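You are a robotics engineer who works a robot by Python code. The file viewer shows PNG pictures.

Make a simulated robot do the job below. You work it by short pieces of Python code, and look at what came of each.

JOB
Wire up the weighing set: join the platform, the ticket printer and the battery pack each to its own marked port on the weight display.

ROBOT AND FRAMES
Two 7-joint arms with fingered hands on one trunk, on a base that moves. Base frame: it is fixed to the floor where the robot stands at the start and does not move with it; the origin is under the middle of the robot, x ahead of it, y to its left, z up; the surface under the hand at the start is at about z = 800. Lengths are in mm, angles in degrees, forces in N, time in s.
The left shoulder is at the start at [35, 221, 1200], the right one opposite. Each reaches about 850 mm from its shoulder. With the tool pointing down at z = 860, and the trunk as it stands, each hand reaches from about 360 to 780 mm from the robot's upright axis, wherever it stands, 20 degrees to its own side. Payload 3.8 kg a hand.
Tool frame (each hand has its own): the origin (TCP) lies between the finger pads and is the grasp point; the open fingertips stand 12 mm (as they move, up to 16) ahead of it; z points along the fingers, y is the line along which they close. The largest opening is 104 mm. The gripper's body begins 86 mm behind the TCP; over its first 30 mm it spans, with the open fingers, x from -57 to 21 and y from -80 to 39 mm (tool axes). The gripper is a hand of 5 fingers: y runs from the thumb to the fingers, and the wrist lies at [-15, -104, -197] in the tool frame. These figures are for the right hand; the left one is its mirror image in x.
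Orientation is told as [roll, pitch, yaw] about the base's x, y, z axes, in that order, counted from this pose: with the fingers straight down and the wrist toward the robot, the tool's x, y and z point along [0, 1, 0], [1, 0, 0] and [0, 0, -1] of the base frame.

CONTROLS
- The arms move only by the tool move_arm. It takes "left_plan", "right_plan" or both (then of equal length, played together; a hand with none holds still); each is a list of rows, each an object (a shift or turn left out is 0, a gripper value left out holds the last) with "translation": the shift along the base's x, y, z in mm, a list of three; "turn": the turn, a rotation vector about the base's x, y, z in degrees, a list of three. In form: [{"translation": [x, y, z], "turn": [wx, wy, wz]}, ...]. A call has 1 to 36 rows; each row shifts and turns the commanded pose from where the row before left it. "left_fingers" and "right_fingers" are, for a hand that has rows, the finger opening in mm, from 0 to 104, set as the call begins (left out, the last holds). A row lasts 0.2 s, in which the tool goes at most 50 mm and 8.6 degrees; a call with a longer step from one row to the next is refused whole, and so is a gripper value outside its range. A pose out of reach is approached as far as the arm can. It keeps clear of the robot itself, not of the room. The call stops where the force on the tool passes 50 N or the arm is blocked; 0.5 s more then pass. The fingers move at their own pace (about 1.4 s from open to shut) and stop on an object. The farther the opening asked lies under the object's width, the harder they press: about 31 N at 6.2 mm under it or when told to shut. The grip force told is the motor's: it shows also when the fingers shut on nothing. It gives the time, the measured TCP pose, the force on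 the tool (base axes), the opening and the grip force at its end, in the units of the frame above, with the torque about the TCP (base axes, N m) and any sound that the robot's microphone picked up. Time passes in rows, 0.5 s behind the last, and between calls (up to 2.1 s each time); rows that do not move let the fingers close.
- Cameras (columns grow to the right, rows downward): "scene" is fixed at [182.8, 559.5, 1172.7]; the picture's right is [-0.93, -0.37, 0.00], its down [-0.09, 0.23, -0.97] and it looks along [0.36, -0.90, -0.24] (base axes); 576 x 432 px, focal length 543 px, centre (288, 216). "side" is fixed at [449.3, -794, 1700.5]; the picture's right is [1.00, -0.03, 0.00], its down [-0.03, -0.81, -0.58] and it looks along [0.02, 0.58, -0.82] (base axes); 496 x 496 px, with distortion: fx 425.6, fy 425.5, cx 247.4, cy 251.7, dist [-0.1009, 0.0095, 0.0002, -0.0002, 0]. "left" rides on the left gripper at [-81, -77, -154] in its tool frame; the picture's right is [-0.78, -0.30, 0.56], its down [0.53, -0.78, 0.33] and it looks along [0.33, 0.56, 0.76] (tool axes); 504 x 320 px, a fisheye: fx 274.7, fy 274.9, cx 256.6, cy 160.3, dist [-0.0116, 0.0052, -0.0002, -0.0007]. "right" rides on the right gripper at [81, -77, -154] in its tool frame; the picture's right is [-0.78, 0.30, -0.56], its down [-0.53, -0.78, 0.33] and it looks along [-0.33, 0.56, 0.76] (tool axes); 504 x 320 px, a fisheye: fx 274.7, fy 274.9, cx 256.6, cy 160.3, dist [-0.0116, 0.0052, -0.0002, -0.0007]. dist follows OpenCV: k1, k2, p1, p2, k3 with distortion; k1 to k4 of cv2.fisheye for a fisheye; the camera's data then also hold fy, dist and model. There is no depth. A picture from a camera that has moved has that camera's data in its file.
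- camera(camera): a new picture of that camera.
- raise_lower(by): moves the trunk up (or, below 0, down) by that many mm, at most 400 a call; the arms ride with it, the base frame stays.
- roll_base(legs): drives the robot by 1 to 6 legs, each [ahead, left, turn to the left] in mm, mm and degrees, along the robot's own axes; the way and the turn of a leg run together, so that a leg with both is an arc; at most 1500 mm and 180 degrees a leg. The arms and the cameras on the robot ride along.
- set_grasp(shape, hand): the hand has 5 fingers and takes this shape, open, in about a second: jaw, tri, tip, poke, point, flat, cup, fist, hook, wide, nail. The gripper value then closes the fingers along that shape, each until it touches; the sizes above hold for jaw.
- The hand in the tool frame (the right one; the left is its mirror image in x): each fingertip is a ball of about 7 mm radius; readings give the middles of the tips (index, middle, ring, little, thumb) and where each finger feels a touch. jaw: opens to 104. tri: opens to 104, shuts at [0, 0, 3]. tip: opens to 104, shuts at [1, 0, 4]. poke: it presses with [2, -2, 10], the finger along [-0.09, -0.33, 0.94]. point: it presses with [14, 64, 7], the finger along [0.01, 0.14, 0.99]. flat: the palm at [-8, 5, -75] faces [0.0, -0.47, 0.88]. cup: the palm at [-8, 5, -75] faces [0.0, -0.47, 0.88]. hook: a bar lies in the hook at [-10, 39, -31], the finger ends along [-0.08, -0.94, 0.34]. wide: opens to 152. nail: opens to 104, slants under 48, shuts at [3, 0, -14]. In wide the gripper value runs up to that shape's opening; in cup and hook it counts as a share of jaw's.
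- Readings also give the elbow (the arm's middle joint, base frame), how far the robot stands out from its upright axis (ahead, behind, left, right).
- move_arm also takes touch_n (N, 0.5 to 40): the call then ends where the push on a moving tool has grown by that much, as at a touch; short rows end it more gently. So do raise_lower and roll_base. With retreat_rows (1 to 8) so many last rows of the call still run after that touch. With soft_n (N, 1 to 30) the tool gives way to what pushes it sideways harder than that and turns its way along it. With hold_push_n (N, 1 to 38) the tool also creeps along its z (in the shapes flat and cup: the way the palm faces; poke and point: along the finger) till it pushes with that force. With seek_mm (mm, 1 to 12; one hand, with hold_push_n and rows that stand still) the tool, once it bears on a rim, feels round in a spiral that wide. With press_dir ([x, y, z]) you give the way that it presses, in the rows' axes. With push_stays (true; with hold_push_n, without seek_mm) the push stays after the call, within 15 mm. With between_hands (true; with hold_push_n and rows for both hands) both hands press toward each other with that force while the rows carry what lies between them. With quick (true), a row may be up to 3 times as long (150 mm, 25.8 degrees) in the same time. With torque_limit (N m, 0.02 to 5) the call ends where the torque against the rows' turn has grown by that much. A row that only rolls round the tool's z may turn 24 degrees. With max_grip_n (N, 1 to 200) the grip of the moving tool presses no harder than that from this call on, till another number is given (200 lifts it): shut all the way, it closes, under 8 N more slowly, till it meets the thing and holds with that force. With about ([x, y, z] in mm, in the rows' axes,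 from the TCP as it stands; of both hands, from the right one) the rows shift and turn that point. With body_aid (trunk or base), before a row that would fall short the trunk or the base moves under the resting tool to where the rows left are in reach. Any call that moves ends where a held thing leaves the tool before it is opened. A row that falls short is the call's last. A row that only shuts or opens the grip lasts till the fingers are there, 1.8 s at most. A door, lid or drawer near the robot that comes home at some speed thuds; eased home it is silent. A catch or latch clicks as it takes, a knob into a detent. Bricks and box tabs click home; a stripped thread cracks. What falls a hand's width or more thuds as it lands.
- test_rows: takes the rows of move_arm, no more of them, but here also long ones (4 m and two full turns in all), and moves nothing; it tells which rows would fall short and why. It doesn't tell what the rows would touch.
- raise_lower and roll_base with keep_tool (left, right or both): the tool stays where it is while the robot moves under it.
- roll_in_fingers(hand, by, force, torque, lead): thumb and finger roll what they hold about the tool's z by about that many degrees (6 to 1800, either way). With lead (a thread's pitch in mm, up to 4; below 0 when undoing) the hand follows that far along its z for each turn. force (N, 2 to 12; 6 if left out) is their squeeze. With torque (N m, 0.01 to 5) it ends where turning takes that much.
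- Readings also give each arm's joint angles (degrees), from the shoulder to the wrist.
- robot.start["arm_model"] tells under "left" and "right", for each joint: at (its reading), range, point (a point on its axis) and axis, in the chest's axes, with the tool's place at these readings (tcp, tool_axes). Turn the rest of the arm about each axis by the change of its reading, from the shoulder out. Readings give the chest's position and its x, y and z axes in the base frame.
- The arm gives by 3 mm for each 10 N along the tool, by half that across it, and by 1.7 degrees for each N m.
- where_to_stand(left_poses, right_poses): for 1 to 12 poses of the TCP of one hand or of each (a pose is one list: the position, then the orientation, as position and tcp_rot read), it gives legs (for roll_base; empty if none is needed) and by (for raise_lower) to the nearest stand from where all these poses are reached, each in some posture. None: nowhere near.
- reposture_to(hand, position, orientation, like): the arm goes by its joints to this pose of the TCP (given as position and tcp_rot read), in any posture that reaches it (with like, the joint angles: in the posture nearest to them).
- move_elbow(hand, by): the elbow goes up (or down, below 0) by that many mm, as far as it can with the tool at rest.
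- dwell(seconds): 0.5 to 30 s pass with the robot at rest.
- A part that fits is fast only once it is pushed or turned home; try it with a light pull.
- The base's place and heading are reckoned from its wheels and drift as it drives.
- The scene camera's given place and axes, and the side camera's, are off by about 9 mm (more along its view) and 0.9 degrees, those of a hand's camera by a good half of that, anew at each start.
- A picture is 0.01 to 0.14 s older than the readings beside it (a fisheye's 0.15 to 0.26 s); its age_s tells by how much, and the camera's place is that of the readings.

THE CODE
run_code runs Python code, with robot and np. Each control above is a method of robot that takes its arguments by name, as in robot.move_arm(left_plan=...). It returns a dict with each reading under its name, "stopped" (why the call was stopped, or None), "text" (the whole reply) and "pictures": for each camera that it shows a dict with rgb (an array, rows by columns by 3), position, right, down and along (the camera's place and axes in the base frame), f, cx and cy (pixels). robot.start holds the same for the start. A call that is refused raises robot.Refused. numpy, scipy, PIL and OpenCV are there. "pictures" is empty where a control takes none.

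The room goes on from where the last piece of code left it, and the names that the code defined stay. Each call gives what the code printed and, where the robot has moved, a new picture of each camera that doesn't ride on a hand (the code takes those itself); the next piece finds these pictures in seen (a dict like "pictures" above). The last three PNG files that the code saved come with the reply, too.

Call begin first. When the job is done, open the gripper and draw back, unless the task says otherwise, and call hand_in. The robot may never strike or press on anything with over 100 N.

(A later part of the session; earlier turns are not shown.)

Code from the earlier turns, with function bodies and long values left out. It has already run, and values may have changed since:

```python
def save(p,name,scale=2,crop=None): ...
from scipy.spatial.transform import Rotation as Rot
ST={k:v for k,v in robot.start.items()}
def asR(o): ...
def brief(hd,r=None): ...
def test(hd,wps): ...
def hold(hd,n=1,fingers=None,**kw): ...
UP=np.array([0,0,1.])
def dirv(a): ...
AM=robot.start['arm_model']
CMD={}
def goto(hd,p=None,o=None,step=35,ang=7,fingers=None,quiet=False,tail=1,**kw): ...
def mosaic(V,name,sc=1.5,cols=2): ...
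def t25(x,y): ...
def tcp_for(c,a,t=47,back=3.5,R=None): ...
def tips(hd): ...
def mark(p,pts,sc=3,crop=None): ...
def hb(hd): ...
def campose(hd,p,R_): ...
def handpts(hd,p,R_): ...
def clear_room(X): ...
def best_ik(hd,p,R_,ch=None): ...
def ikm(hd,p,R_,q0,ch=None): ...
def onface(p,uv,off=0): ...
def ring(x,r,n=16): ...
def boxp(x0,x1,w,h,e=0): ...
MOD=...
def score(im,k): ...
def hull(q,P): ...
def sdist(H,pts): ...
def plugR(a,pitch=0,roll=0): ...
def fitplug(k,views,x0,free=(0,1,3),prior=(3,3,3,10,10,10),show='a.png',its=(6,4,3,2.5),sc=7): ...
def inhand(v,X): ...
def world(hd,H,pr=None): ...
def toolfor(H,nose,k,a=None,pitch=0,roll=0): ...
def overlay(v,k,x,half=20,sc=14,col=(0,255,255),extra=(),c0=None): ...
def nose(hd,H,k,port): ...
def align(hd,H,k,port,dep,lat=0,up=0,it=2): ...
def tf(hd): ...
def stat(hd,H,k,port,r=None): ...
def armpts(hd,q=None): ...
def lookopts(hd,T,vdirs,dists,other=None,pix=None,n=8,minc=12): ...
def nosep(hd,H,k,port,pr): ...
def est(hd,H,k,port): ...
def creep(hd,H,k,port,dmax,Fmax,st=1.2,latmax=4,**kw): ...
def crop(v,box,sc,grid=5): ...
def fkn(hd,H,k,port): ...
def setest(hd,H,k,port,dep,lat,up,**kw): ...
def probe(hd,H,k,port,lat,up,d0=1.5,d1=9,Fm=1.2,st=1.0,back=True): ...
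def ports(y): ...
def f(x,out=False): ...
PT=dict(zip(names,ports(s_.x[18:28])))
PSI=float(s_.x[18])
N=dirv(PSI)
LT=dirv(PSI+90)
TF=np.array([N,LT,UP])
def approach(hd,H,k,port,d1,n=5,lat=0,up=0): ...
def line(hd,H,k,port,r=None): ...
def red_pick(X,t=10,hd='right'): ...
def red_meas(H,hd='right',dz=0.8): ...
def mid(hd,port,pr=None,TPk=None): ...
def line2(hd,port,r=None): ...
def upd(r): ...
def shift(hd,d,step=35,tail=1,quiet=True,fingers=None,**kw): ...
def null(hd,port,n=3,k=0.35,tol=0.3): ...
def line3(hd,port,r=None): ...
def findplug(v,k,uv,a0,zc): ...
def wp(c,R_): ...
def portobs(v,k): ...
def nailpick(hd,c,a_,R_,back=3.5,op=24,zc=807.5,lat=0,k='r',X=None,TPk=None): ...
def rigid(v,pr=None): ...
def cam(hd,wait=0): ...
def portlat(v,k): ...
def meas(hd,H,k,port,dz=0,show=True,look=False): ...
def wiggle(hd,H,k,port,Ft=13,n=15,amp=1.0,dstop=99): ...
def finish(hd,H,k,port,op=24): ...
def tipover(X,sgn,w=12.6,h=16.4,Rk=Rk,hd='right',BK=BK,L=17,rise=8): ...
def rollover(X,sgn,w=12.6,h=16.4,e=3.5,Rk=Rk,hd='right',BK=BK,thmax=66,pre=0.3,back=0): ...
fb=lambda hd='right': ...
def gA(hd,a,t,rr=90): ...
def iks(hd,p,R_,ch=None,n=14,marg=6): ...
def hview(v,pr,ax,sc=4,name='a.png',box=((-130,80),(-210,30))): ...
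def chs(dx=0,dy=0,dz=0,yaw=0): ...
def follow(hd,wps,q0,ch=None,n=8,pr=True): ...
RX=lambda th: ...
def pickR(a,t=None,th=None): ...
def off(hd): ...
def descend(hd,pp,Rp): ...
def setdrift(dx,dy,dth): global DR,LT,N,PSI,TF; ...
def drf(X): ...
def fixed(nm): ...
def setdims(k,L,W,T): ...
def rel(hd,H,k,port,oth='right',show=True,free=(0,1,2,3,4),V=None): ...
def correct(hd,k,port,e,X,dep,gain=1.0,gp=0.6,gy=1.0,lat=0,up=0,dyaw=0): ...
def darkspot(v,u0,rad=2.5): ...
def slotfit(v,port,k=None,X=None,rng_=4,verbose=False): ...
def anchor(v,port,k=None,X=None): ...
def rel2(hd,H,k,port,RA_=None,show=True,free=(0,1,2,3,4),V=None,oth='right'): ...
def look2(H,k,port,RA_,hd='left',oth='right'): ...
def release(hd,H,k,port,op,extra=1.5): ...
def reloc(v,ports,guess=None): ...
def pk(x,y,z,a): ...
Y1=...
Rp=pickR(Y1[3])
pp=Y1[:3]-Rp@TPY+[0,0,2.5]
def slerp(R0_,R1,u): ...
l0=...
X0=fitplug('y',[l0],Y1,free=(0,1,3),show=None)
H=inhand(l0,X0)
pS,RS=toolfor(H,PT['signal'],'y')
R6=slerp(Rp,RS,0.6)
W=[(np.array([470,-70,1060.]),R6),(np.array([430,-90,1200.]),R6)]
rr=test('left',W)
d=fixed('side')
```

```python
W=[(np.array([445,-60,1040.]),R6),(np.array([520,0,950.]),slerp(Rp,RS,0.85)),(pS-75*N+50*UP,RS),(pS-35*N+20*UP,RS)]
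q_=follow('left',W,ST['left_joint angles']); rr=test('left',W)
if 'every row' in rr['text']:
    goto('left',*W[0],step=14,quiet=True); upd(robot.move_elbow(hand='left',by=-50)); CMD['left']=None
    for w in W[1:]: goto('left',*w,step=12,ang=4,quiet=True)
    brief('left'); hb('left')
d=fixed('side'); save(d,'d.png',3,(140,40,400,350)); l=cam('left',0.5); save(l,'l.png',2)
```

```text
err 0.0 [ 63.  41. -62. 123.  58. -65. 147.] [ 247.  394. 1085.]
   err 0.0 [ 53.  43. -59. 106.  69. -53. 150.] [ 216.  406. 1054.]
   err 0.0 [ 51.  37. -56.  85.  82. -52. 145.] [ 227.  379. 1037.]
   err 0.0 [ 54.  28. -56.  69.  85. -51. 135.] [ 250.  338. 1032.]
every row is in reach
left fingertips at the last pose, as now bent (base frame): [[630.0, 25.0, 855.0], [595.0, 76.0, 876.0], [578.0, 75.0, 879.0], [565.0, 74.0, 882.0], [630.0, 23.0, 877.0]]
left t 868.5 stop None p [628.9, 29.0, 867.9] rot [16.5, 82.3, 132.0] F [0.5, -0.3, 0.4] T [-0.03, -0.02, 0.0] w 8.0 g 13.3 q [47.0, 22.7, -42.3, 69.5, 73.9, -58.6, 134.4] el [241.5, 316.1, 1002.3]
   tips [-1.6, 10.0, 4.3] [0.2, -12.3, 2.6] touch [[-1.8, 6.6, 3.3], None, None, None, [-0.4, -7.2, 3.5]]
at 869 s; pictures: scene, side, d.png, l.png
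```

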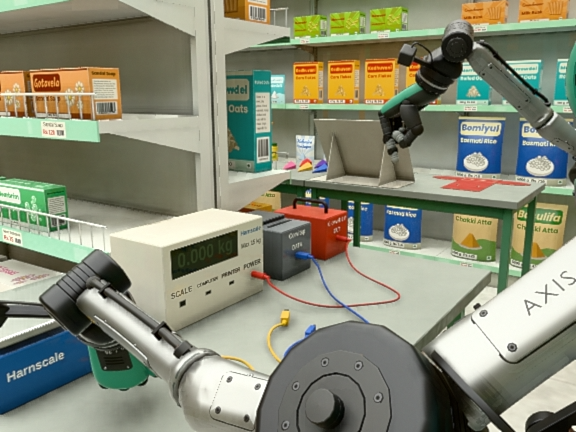

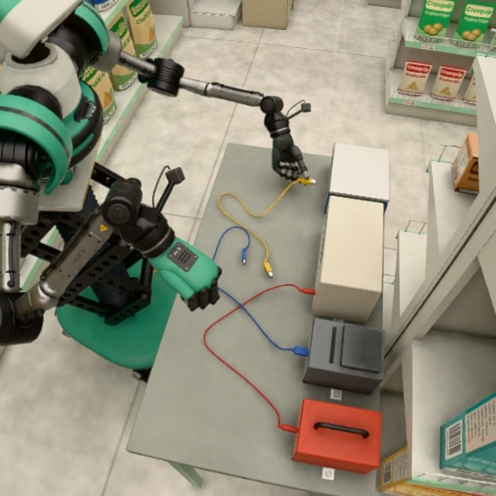

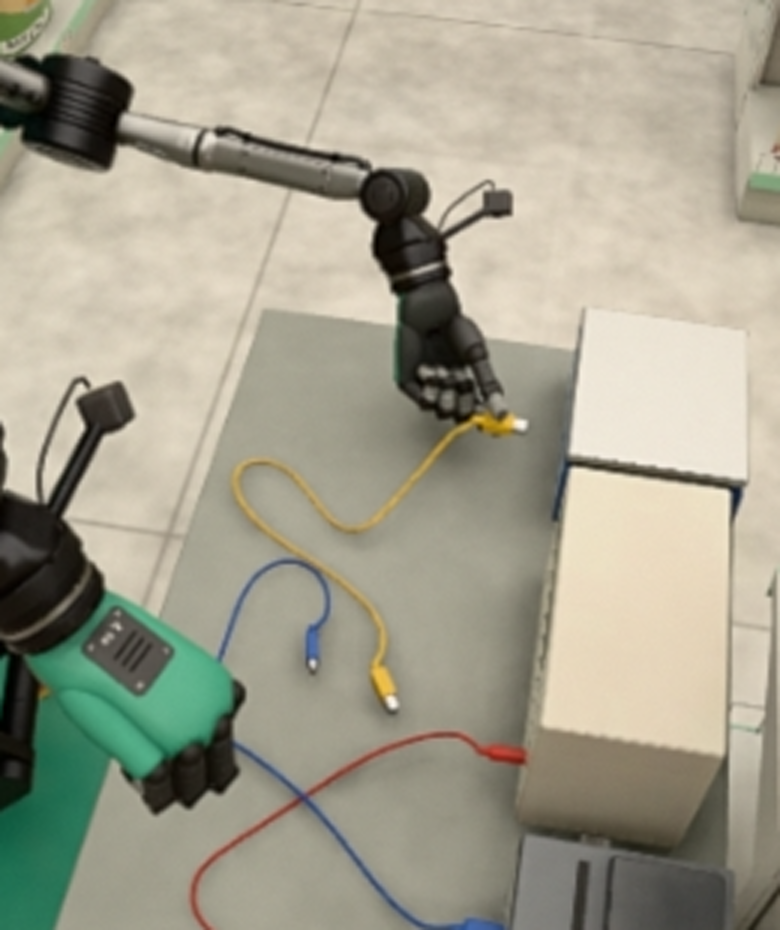

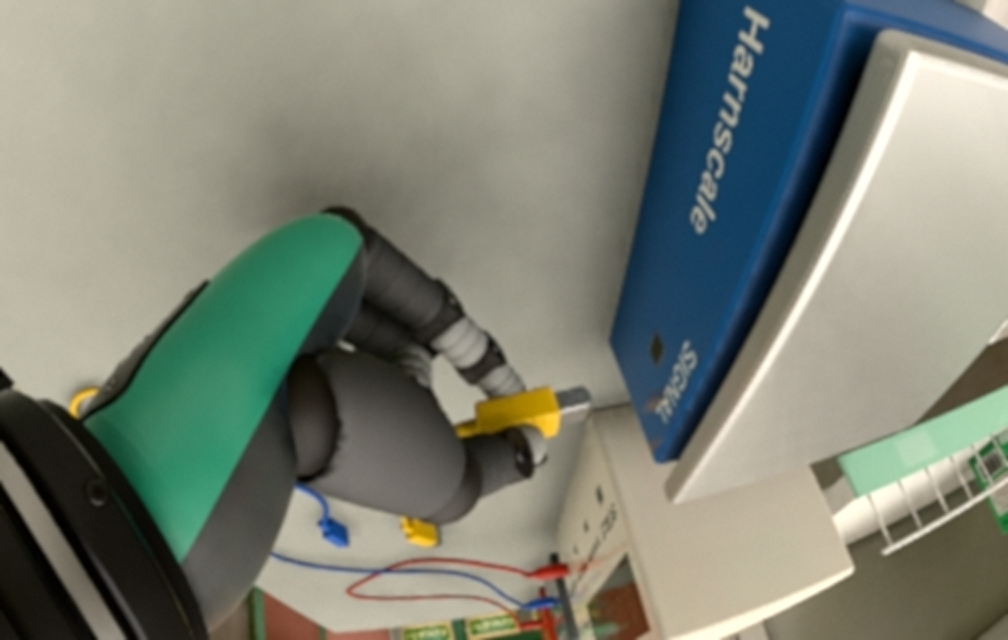

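```python
oth=handpts('left',pS,RS); T=PT['signal']-15*N
vd=[]
for az in(180,200,225,250):
    for el in(45,58,70): vd.append(np.cos(np.radians(el))*dirv(PSI+az)+np.sin(np.radians(el))*UP)
O=lookopts('right',T,vd,[200,240],other=oth,pix=[(130,80),(90,150),(210,50),(60,80),(60,150)],n=0,minc=25)
rg=np.array(AM['right']['range'])
O.sort(key=lambda o:o[1]+0.3*o[0]-1.5*min(25,(o[7]-rg[:,0]).min(),(rg[:,1]-o[7]).min()))
for o in O[:10]: print(o)
```

```text
(200, 18, 27, (90, 150), array([-0.52,  0.12,  0.85]), array([601., -87., 859.]), array([  6.,  -8., -45.]), array([ 39.,   0., -36.,  79., -24., -92.,  76.]))
(240, 11, 38, (60, 80), array([-0.7 , -0.09,  0.71]), array([ 566., -135.,  870.]), array([  1., -11., -30.]), array([ 31.,  14., -36.,  99., -16., -90.,  62.]))
(240, 11, 26, (60, 150), array([-0.53, -0.07,  0.85]), array([ 601., -124.,  897.]), array([  4., -10., -34.]), array([ 38.,   9., -33.,  91., -16., -90.,  62.]))
(240, 12, 28, (90, 150), array([-0.53, -0.07,  0.85]), array([ 601., -103.,  883.]), array([ 10.,  -5., -34.]), array([ 40.,  13., -38.,  91.,  -6., -88.,  70.]))
(240, 8, 35, (130, 80), array([-0.69,  0.15,  0.71]), array([561., -75., 866.]), array([ -0.,  -8., -30.]), array([ 34.,   5., -39.,  93., -20., -93.,  63.]))
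(240, 11, 34, (130, 80), array([-0.53, -0.07,  0.85]), array([581., -95., 874.]), array([  3.,   7., -21.]), array([ 45.,  15., -39.,  87.,  12., -91.,  56.]))
(200, 19, 31, (60, 150), array([-0.52,  0.12,  0.85]), array([ 599., -106.,  876.]), array([ -1., -13., -44.]), array([ 41.,   2., -39.,  80., -26., -96.,  72.]))
(240, 12, 30, (90, 150), array([-0.52,  0.12,  0.85]), array([604., -93., 909.]), array([ -2., -12., -31.]), array([ 42.,   4., -38.,  86., -20., -94.,  60.]))
(240, 20, 29, (210, 50), array([-0.52,  0.12,  0.85]), array([546., -27., 860.]), array([  7.,  19., -25.]), array([ 57.,  17., -58.,  83.,  35., -91.,  78.]))
(240, 19, 48, (130, 80), array([-0.69,  0.15,  0.71]), array([579., -89., 888.]), array([-11., -10., -17.]), array([ 39.,   7., -40.,  91., -18., -92.,  49.]))
at 869 s; pictures: none, as the robot has not moved
```

```python
pr_=np.array([585,-100,880.]); Rr=asR([2,-9,-40])
rr=test('right',[(np.array([500,-250,1000.]),Rr),(pr_+[-30,-30,60],Rr),(pr_,Rr)])
if 'every row' in rr['text']:
    goto('right',[500,-250,1000.],Rr,step=25,quiet=True); goto('right',pr_+[-30,-30,60],Rr,step=18,quiet=True); goto('right',pr_,Rr,step=10,tail=2,touch_n=4)
    port='signal'; k='y'; hd='left'
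    r=cam('right',0.5); l=cam('left'); save(r,'r.png',2)
    RA_,s2=anchor(r,port); print(TF@s2)
    e,X,V=rel2('left',H,k,port,RA_,V=(l,r))
```

```text
every row is in reach
right fingertips at the last pose, as now bent (base frame): [[588.0, -98.0, 877.0], [571.0, -100.0, 925.0], [556.0, -110.0, 932.0], [546.0, -117.0, 938.0], [581.0, -89.0, 920.0]]
right t 877.4 stop None p [585.2, -100.2, 879.4] rot [2.1, -8.8, -39.7] F [1.6, -0.2, 0.2] T [-0.02, -0.02, 0.0] w 0.0 g 0.0 q [50.6, 15.9, -55.2, 86.9, -1.1, -98.2, 83.9] el [252.2, -275.1, 1008.0]
slot [ 1.   -2.75] 51.57835015040911 6.247777898082763
[-1.81  0.39 -1.36]
slot [3.  1.5] 51.8833727787147 3.4448634387924444
fit [630.58  23.23 866.81 -12.36  -4.58  -0.13] bias 0.06 n [43, 46]
shift [-2.03  0.21 -1.79] REL nose [-35.66   2.59  20.2 ] ang [ 0.2 -4.6 -0.1]
at 878 s; pictures: scene, side, r.png, a.png
```

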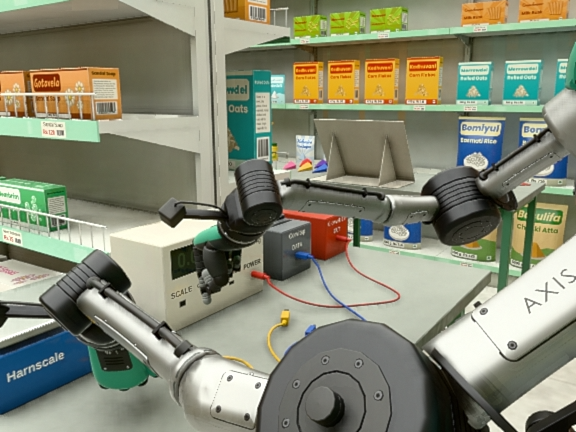

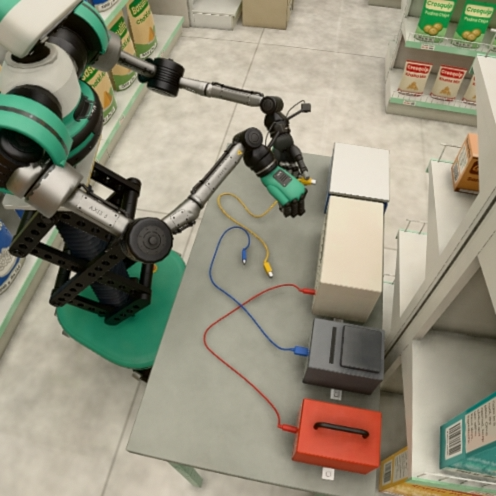

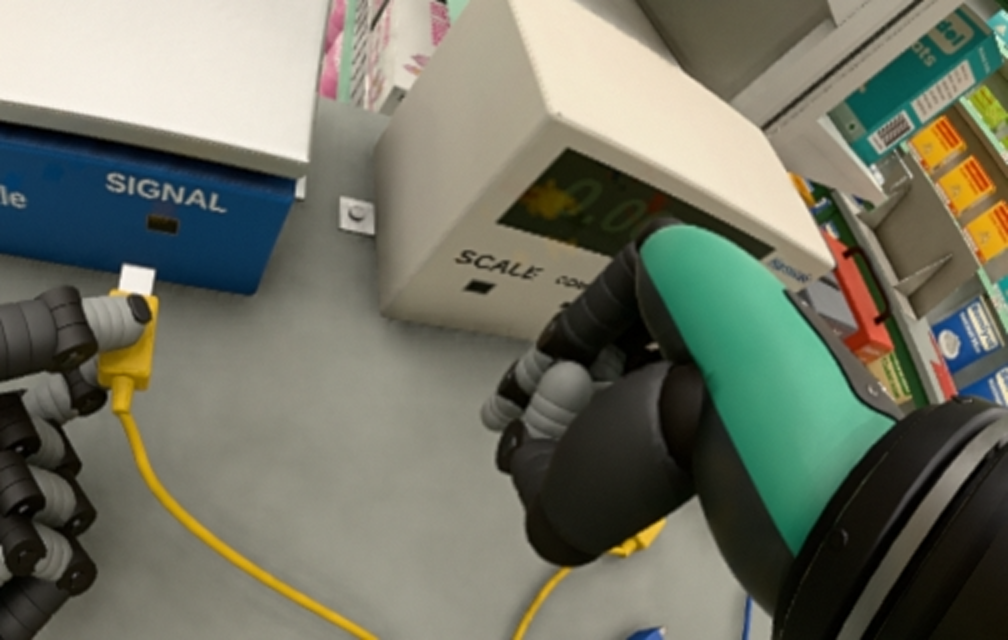

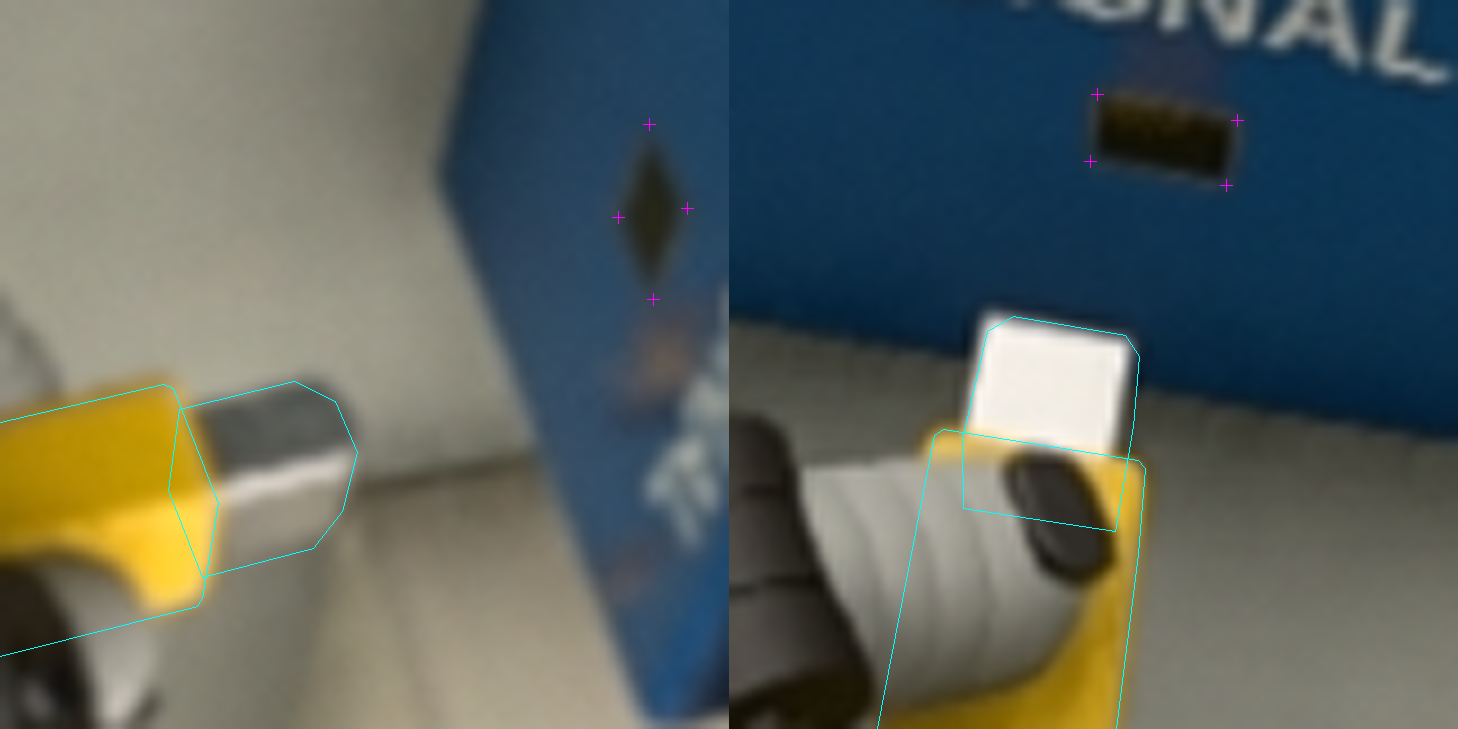

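```python
e,X,V=rel2('left',H,k,port,RA_,V=(l,r),free=(0,1,2,3,4,5),show=False)
H=inhand(l,np.r_[X[:3]+TF.T@np.array([2.03,-0.21,1.79]),X[3:5],0]); print(H[0])
correct('left',k,port,e,X,-14,gp=0.9,up=7); print(tf('left'))
r_=shift('left',4*N-7*UP,step=2,touch_n=2,tail=3); print(r_['stopped'],tf('left'))
e,X,V=rel2('left',H,k,port,RA_,free=(0,1,2,3,4,5))
```

```text
slot [3.  1.5] 51.8833727787147 3.4448634387924444
fit [630.58  23.52 866.68 -11.11  -3.72   6.19] bias 0.19 n [43, 46]
shift [-2.03  0.21 -1.79] REL nose [-35.7    3.44  20.46] ang [ 1.5 -3.7  6.2]
[-0.09 -1.38  6.59]
[-0.15 -0.4  -0.66]
None [0.11 0.11 0.33]
slot [3. 1.] 28.605587422359868 4.410854121191759
fit [656.03  15.31 843.59 -12.57  -0.83   7.47] bias 0.23 n [44, 47]
shift [-1.85  0.09 -1.37] REL nose [-9.01  0.31 -1.32] ang [ 0.  -0.8  7.5]
at 884 s; pictures: scene, side, a.png
```

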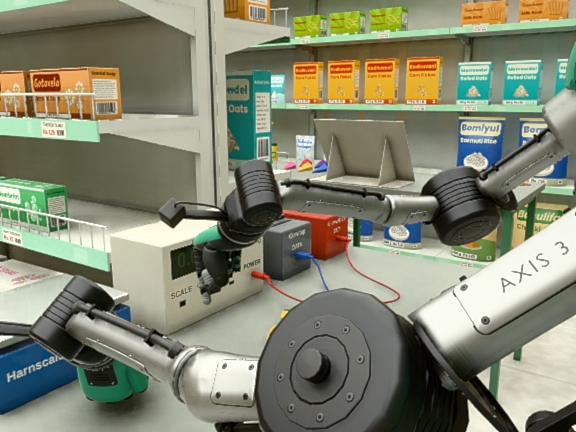

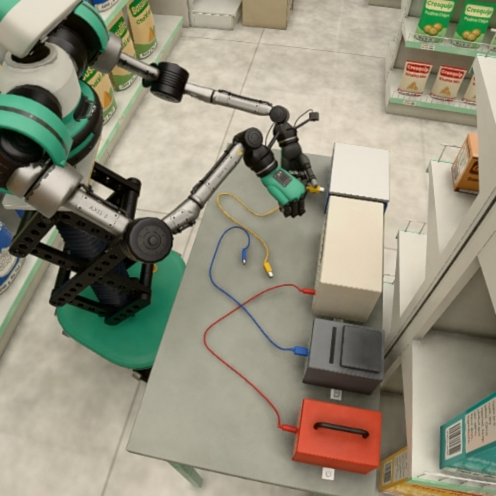

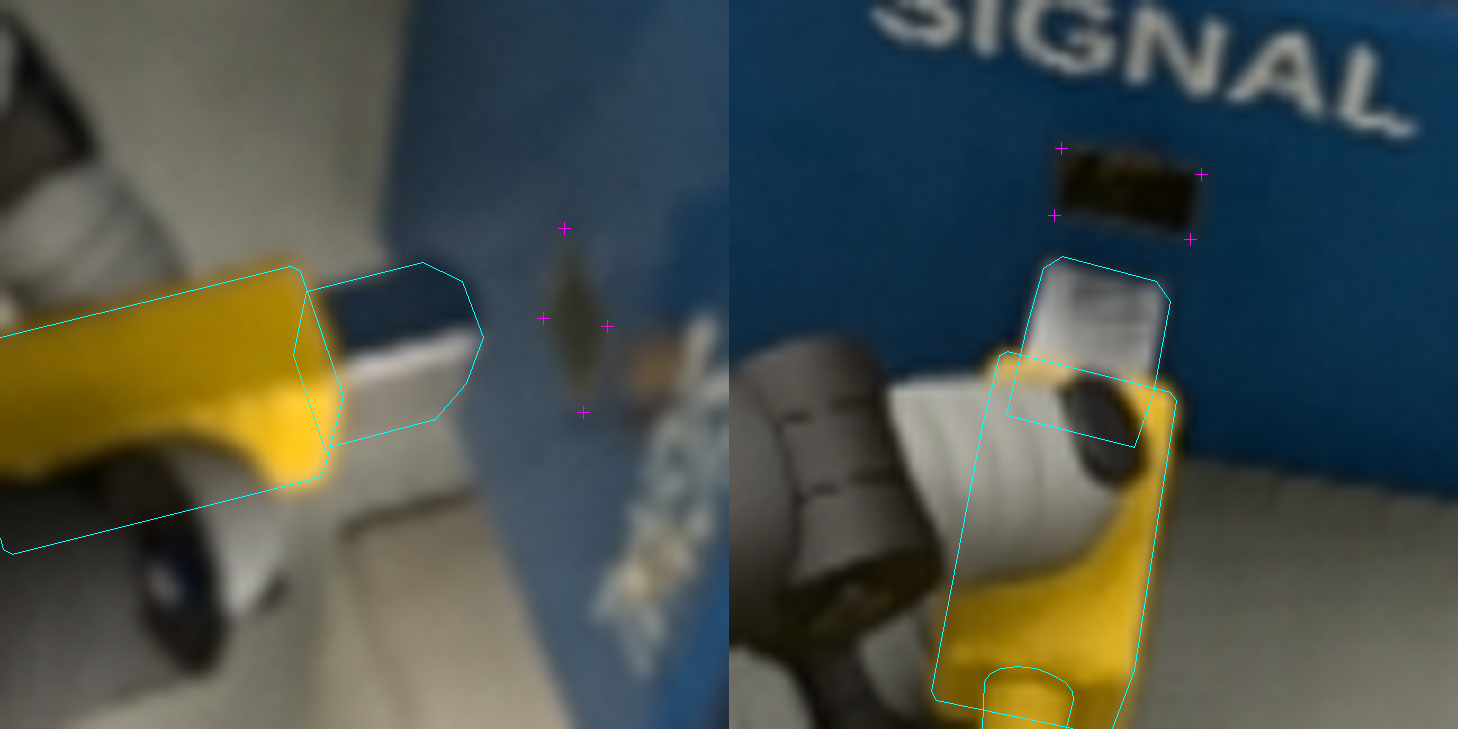

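```python
setdims('y',26.8,16.3,12.6)
H=(H[0],H[1]@plugR(0,0,1.8))
e,X,V=rel2('left',H,k,port,RA_,V=V,show=False)
def rollby(hd,ang):
    p,R_=CMD[hd]; c=p+R_@H[0]; Rd=Rot.from_rotvec(N*ang,degrees=True).as_matrix(); CMDn=(c+Rd@(p-c),Rd@R_); return goto(hd,*CMDn,step=2,ang=1,tail=0,quiet=True)
rollby('left',-1.0)
correct('left',k,port,e,X,-4.5,gp=0.8); print(tf('left'))
e,X,V=rel2('left',H,k,port,RA_)
```

```text
slot [3. 1.] 28.605587422359868 4.410854121191759
fit [655.8   14.9  843.85 -14.1   -2.05   1.72] bias -0.02 n [43, 47]
shift [-1.85  0.09 -1.37] REL nose [-9.17 -0.83 -1.62] ang [-1.5 -2.1  1.7]
[-0.29  0.1   0.17]
slot [3.5  0.25] 35.07779311831596 4.691242402816779
fit [660.2   14.71 844.85 -12.14   0.96   0.85] bias 0.07 n [43, 50]
shift [-2.29 -0.27 -1.1 ] REL nose [-4.82  0.83  0.75] ang [0.4 1.  0.9]
at 886 s; pictures: scene, side, a.png
```

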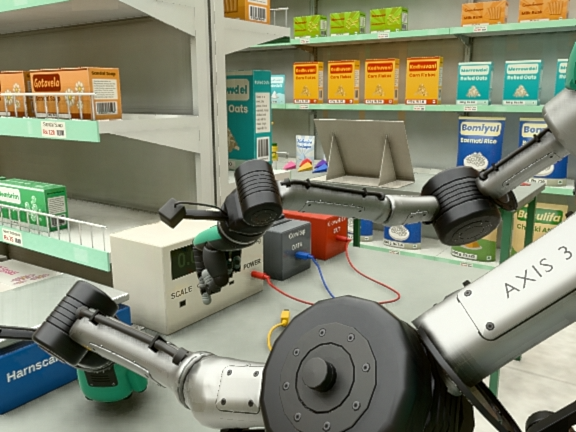

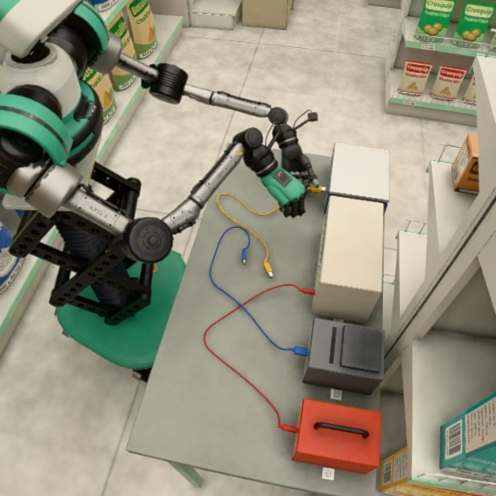

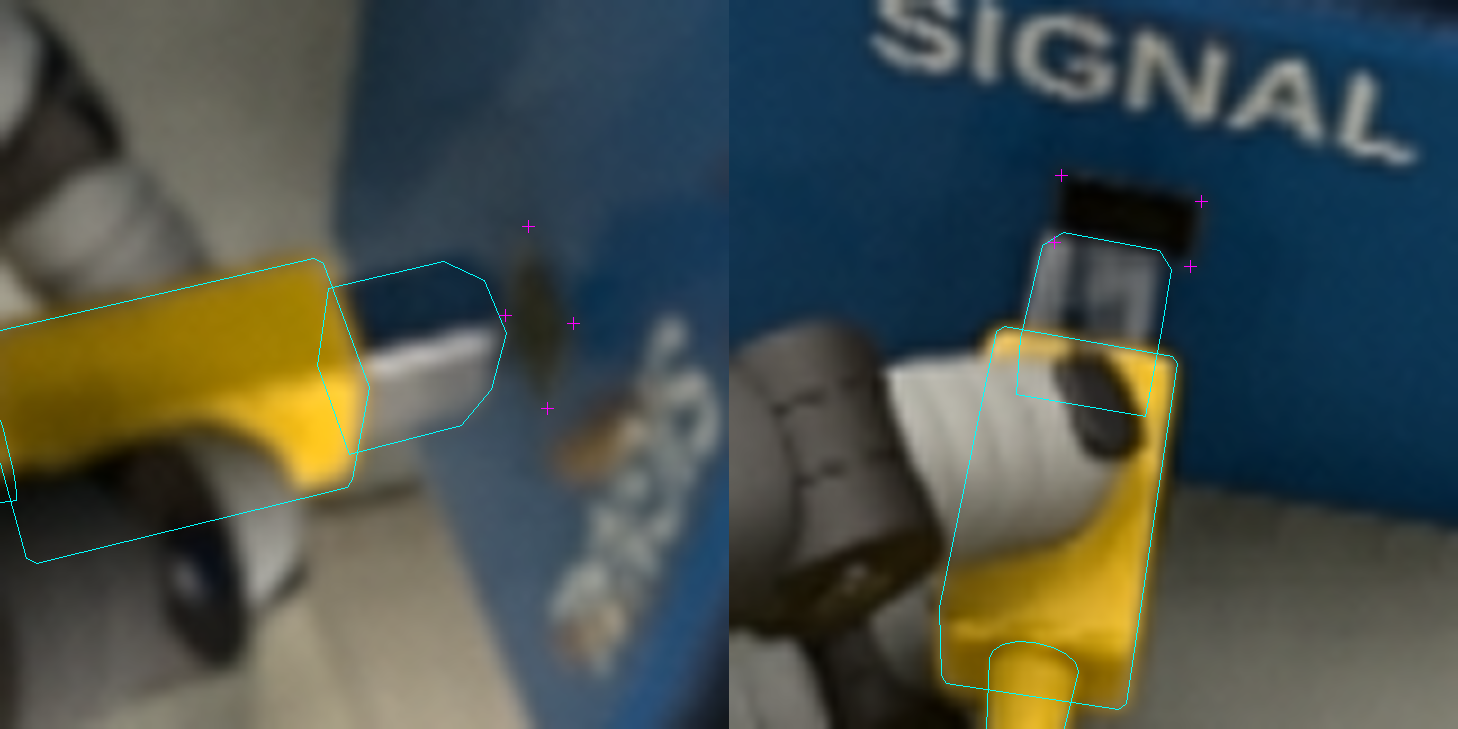

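```python
correct('left',k,port,e,X,-4.3,gain=0.85,gp=0.5,gy=0.5)
e,X,V=rel2('left',H,k,port,RA_,show=False)
if np.abs(e[1:]).max()>0.35:
    shift('left',-0.8*(e[1]*LT+e[2]*UP),tail=2); e,X,V=rel2('left',H,k,port,RA_,show=False)
H=inhand(V[0],X); print(H[0])
if np.abs(e[1:]).max()<0.5:
  for i in range(16):
    r_=shift(hd,1.0*N,tail=2,max_grip_n=22); line(hd,H,k,port,r_)
    if tf(hd)[0]<-6 or 'snap' in r_['text']: break
def look2(H,k,port,RA_,hd='left',oth='right',s1=np.zeros(3)):
    l=cam(hd,0.5); r=cam(oth) if oth in('left','right') else fixed(oth); ra=dict(RA_); ra['rgb']=r['rgb']; la=dict(l); la['position']=l['position']+s1
    X=fitplug(k,[la,ra],world(hd,H,(l['tcp'],l['R'])),free=(0,1,2,3,4),prior=(3,3,3,8,4,2),show=None)
    n=X[:3]+plugR(*X[3:])[:,0]*MOD[k]['nose']; print('nose',TF@(n-PT[port]),'ang',np.round([X[3]-PSI,X[4],X[5]],1),'inhand',inhand(l,X)[0])
    mosaic([overlay(v,k,X,40,9,extra=[PT[port]],c0=(X[:3]+PT[port])/2) for v in(la,ra)],'a.png',1); return X
S1=TF.T@np.array([-2.1,0,-1.3]); X=look2(H,k,port,RA_,s1=S1)
```

```text
slot [3.75 0.  ] 35.425984300246505 6.02294501784199
fit [660.82  13.76 844.19 -12.11   0.37   0.59] bias 0.08 n [43, 50]
shift [-2.51 -0.4  -0.99] REL nose [-4.    0.05 -0.18] ang [0.5 0.4 0.6]
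[2.54 0.22 5.96]
  fk [-3.92  0.34  0.34] F [-0.27  0.35 -0.27] w 7.6 g 21.9 i [-2.7, 11.2, 4.2] [-2.1, 7.6, 3.3] t [1.2, -11.0, 3.4] [0.4, -5.9, 3.1]  
  fk [-2.72 -0.48 -0.5 ] F [-0.07  0.26  0.07] w 7.5 g 22.1 i [-2.7, 11.2, 4.2] [0.0, 6.6, 3.6] t [1.2, -11.0, 3.4] [-0.4, -6.5, 2.4]  
  fk [-1.79  0.63 -0.19] F [-0.34 -0.21 -0.19] w 7.6 g 22.1 i [-1.6, 11.5, 4.2] [-1.3, 7.3, 3.4] t [-0.4, -11.0, 2.6] [-1.3, -5.8, 2.5]  
  fk [-0.73  0.28 -0.47] F [ 0.02  0.26 -0.01] w 7.5 g 22.2 i [-1.6, 11.5, 4.2] [-0.8, 6.5, 2.8] t [-0.4, -11.0, 2.6] [-1.0, -5.6, 2.8]  
  fk [-0.56  0.17 -0.06] F [-1.87  0.03 -0.71] w 7.5 g 22.3 i [-1.6, 11.5, 4.2] [-1.1, 7.8, 3.5] t [0.0, -11.1, 2.9] [-1.1, -5.4, 3.1]  
  fk [ 0.11 -1.03 -0.57] F [-4.99 -0.07 -1.09] w 7.5 g 22.4 i [-1.6, 11.5, 4.2] [-1.0, 7.1, 2.3] t [0.0, -11.1, 2.9] [-0.4, -6.2, 2.7]  
  fk [ 0.03 -0.76 -1.29] F [-7.2   0.05 -1.09] w 7.5 g 22.2 i [-1.6, 11.5, 4.2] [-1.1, 7.0, 3.4] t [0.0, -11.1, 2.9] [-0.4, -6.2, 3.0]  
fit [664.83  12.83 843.44  -9.07   0.54   0.56] bias 0.11 n [43, 50]
nose [ 0.06  1.39 -0.85] ang [3.5 0.5 0.6] inhand [2.4  0.44 5.54]
at 893 s; pictures: scene, side, a.png
```

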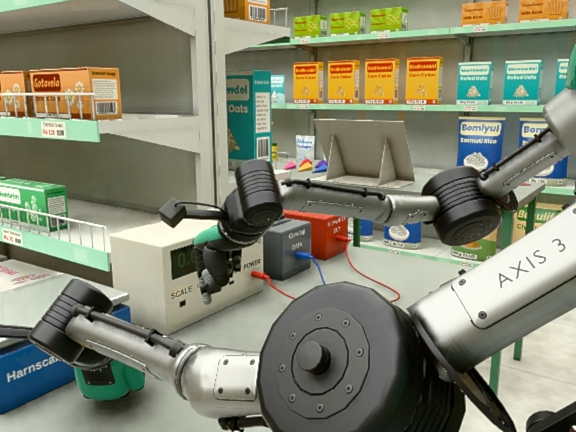

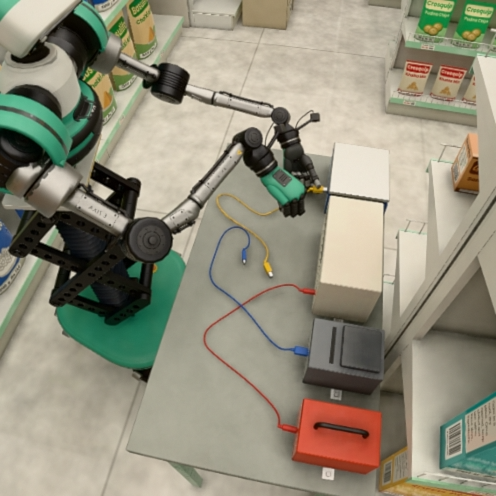

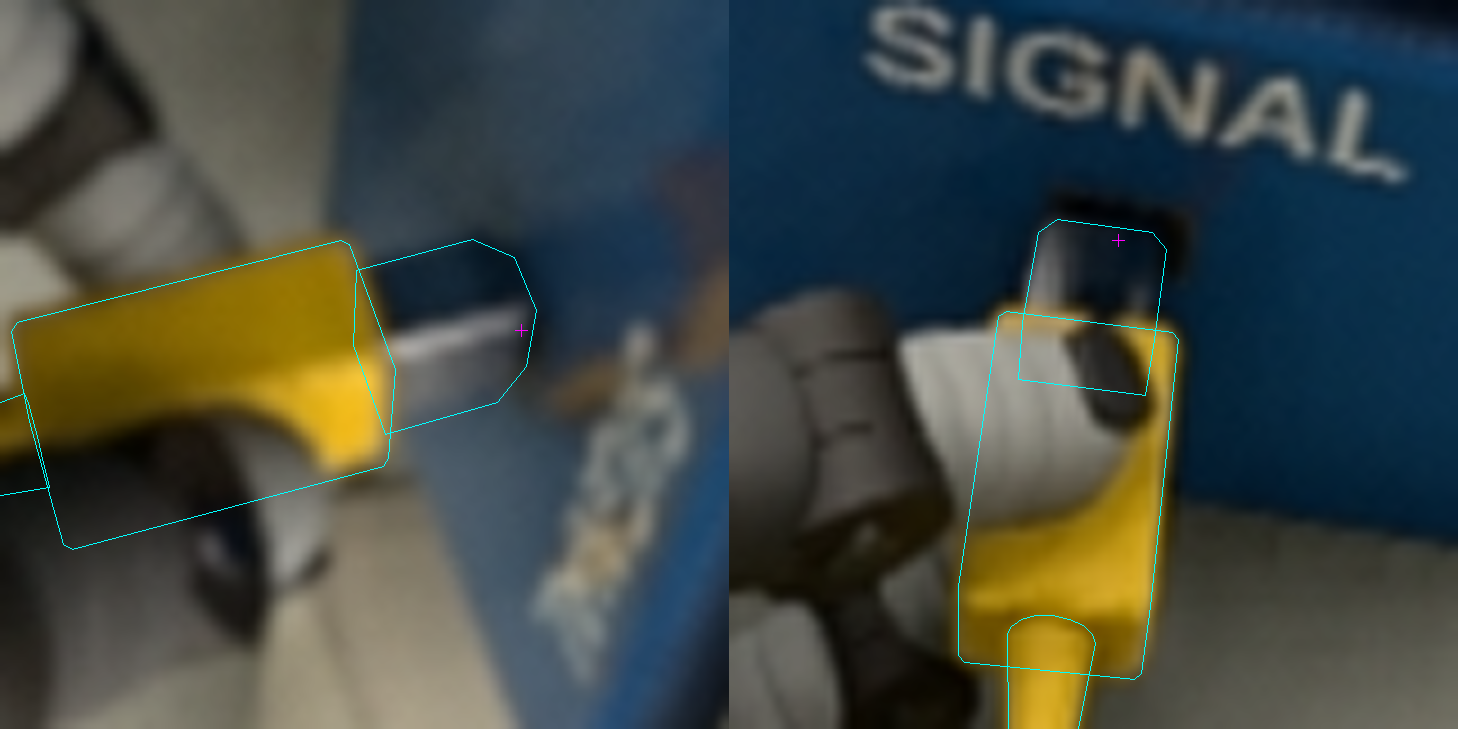

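```python
r_=shift(hd,-7*N,step=2,tail=3); line(hd,H,k,port,r_)
e,X,V=rel2('left',H,k,port,RA_,show=False)
H=inhand(V[0],np.r_[X[:3]-S1,X[3:]]); correct('left',k,port,e,X,-7,gp=0.5,gy=0.9)
r=cam('right',0.5); l=cam('left'); RA2,s2=anchor(r,port,k,X); print(TF@s2,TF@(RA2['position']-RA_['position']))
e,X,V=rel2('left',H,k,port,RA2,V=(l,r))
```

```text
fk [-2.84 -0.14  0.02] F [-0.21  0.01  0.13] w 7.5 g 22.3 i [-1.6, 11.5, 4.2] [-1.1, 6.8, 2.6] t [0.0, -11.1, 2.9] [0.0, -6.1, 2.6]  
slot [3.75 0.  ] 36.10663720609812 8.515968312568372
fit [660.89  14.2  844.74 -12.23   0.62   0.54] bias 0.02 n [43, 50]
shift [-2.5  -0.4  -0.98] REL nose [-4.03  0.43  0.49] ang [0.3 0.6 0.5]
slot [ 1.25 -2.  ] 49.22881341234413 3.269680223562954
[-1.39  0.71 -1.01] [ 0.31  0.04 -0.24]
slot [2.75 1.  ] 30.30682111331166 6.182704018650906
fit [657.41  14.54 843.78 -12.69   0.08   1.  ] bias -0.04 n [43, 51]
shift [-1.67  0.08 -1.33] REL nose [-7.5  -0.2  -0.72] ang [-0.1  0.1  1. ]
at 896 s; pictures: scene, side, a.png
```

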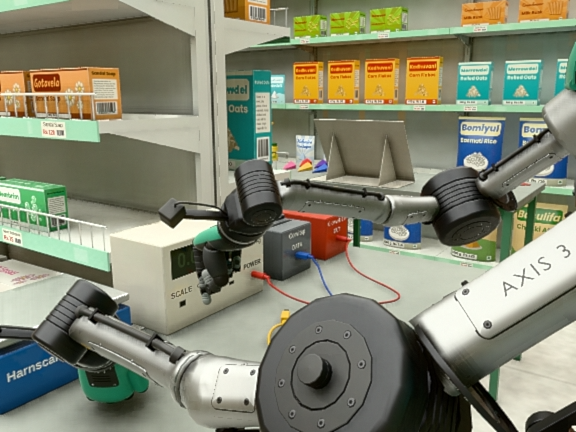

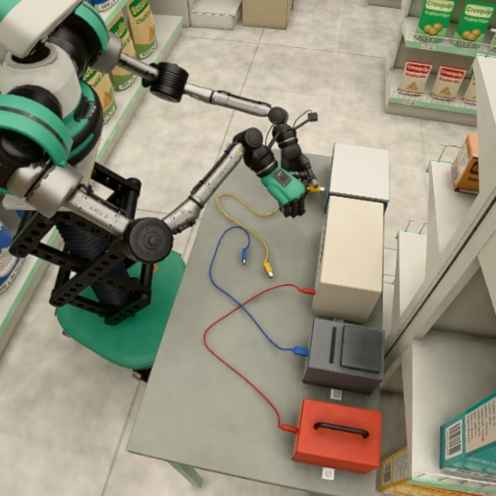

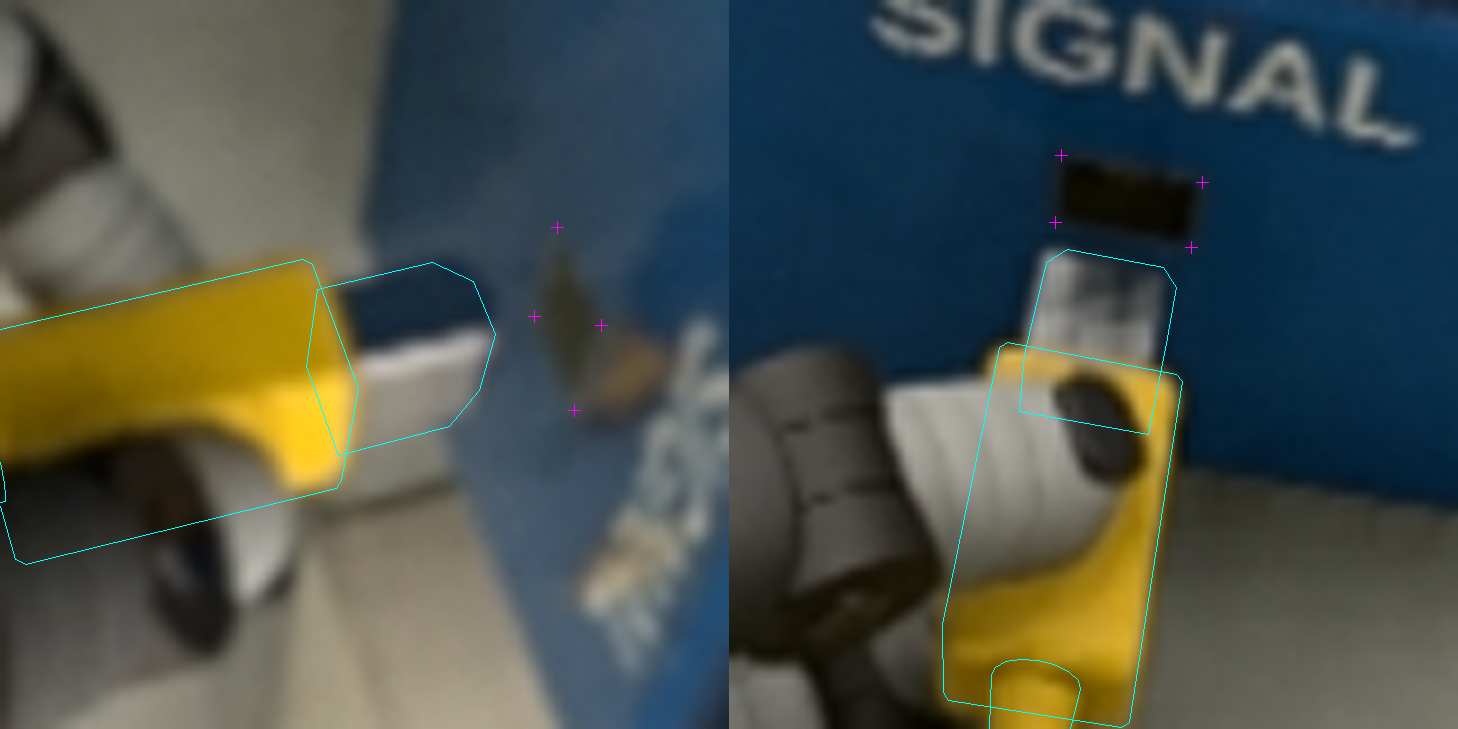

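```python
RA_=RA2; S1=TF.T@np.array([-1.7,0.05,-1.3])
shift('left',-0.7*LT+0.35*UP+3*N,tail=2); e,X,V=rel2('left',H,k,port,RA_,show=False); H=inhand(V[0],X)
for i in range(16):
    r_=shift(hd,1.0*N,tail=2); line(hd,H,k,port,r_)
    if tf(hd)[0]<-4 or 'snap' in r_['text']: break
X=look2(H,k,port,RA_,s1=S1)
```

```text
slot [3. 1.] 35.958823389396834 6.239550851801567
fit [660.32  13.21 844.41 -13.24  -0.11   1.01] bias -0.01 n [43, 50]
shift [-1.83  0.08 -1.37] REL nose [-4.37 -1.11 -0.18] ang [-0.7 -0.1  1. ]
  fk [-3.74 -2.17  0.53] F [ 0.12  0.39 -0.34] w 7.5 g 22.0 i [-1.6, 11.5, 4.2] [-1.5, 6.3, 2.2] t [0.0, -11.1, 2.9] [-0.3, -5.8, 3.6]  
  fk [-2.37 -1.41  0.42] F [-0.34 -0.27  0.05] w 7.5 g 21.9 i [-1.6, 11.5, 4.2] [-1.1, 7.2, 2.7] t [0.0, -11.1, 2.9] [0.0, -6.2, 3.0]  
  fk [-1.05 -1.26  0.15] F [ 0.23  0.15 -0.06] w 7.5 g 22.0 i [-1.6, 11.5, 4.2] [-1.2, 6.9, 2.9] t [0.0, -11.1, 2.9] [-0.1, -5.4, 2.8]  
  fk [-1.05 -1.26  0.15] F [-0.03  0.19  0.37] w 7.5 g 22.0 i [-1.6, 11.5, 4.2] [-1.2, 7.2, 2.8] t [0.0, -11.1, 2.9] [0.0, -5.5, 2.1]  
  fk [ 0.58 -1.56 -0.03] F [-0.38  0.38 -0.04] w 7.5 g 21.4 i [-1.6, 11.5, 4.2] [-0.8, 6.3, 2.6] t [0.0, -11.1, 2.9] [-0.2, -6.6, 2.8]  
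  fk [ 2.15 -1.72  0.99] F [-0.62 -0.07  0.24] w 7.5 g 22.4 i [-0.8, 10.1, 4.0] [-0.5, 7.7, 2.0] t [0.0, -11.1, 2.9] [0.1, -6.1, 2.1]  
  fk [ 1.93 -1.94  0.23] F [-0.98  0.19  1.05] w 7.5 g 21.8 i [-0.8, 10.1, 4.0] [-1.3, 6.8, 2.8] t [0.0, -11.1, 2.9] [0.1, -5.6, 4.0]  
  fk [ 1.87 -1.75 -0.67] F [-2.94  0.37  1.22] w 7.5 g 22.0 i [-1.4, 10.8, 3.9] [-1.4, 7.2, 3.0] t [0.0, -11.1, 2.9] [0.0, -5.8, 2.4]  
  fk [ 3.35 -0.35  0.07] F [-3.99  1.25  1.35] w 7.5 g 22.2 i [-1.4, 10.8, 3.9] [-0.4, 6.5, 3.2] t [0.0, -11.1, 2.9] [0.3, -6.6, 2.7]  
  fk [ 3.72 -1.21  0.4 ] F [-5.18  1.07  1.43] w 7.5 g 22.0 i [-1.4, 10.8, 3.9] [-1.4, 7.6, 3.2] t [1.2, -11.2, 3.0] [0.0, -5.5, 2.6]  
fit [667.63  11.68 843.62 -13.87   2.36   0.97] bias -0.03 n [43, 49]
nose [ 3.07 -1.29  0.15] ang [-1.3  2.4  1. ] inhand [2.24 0.16 4.93]
at 905 s; pictures: scene, side, a.png
```

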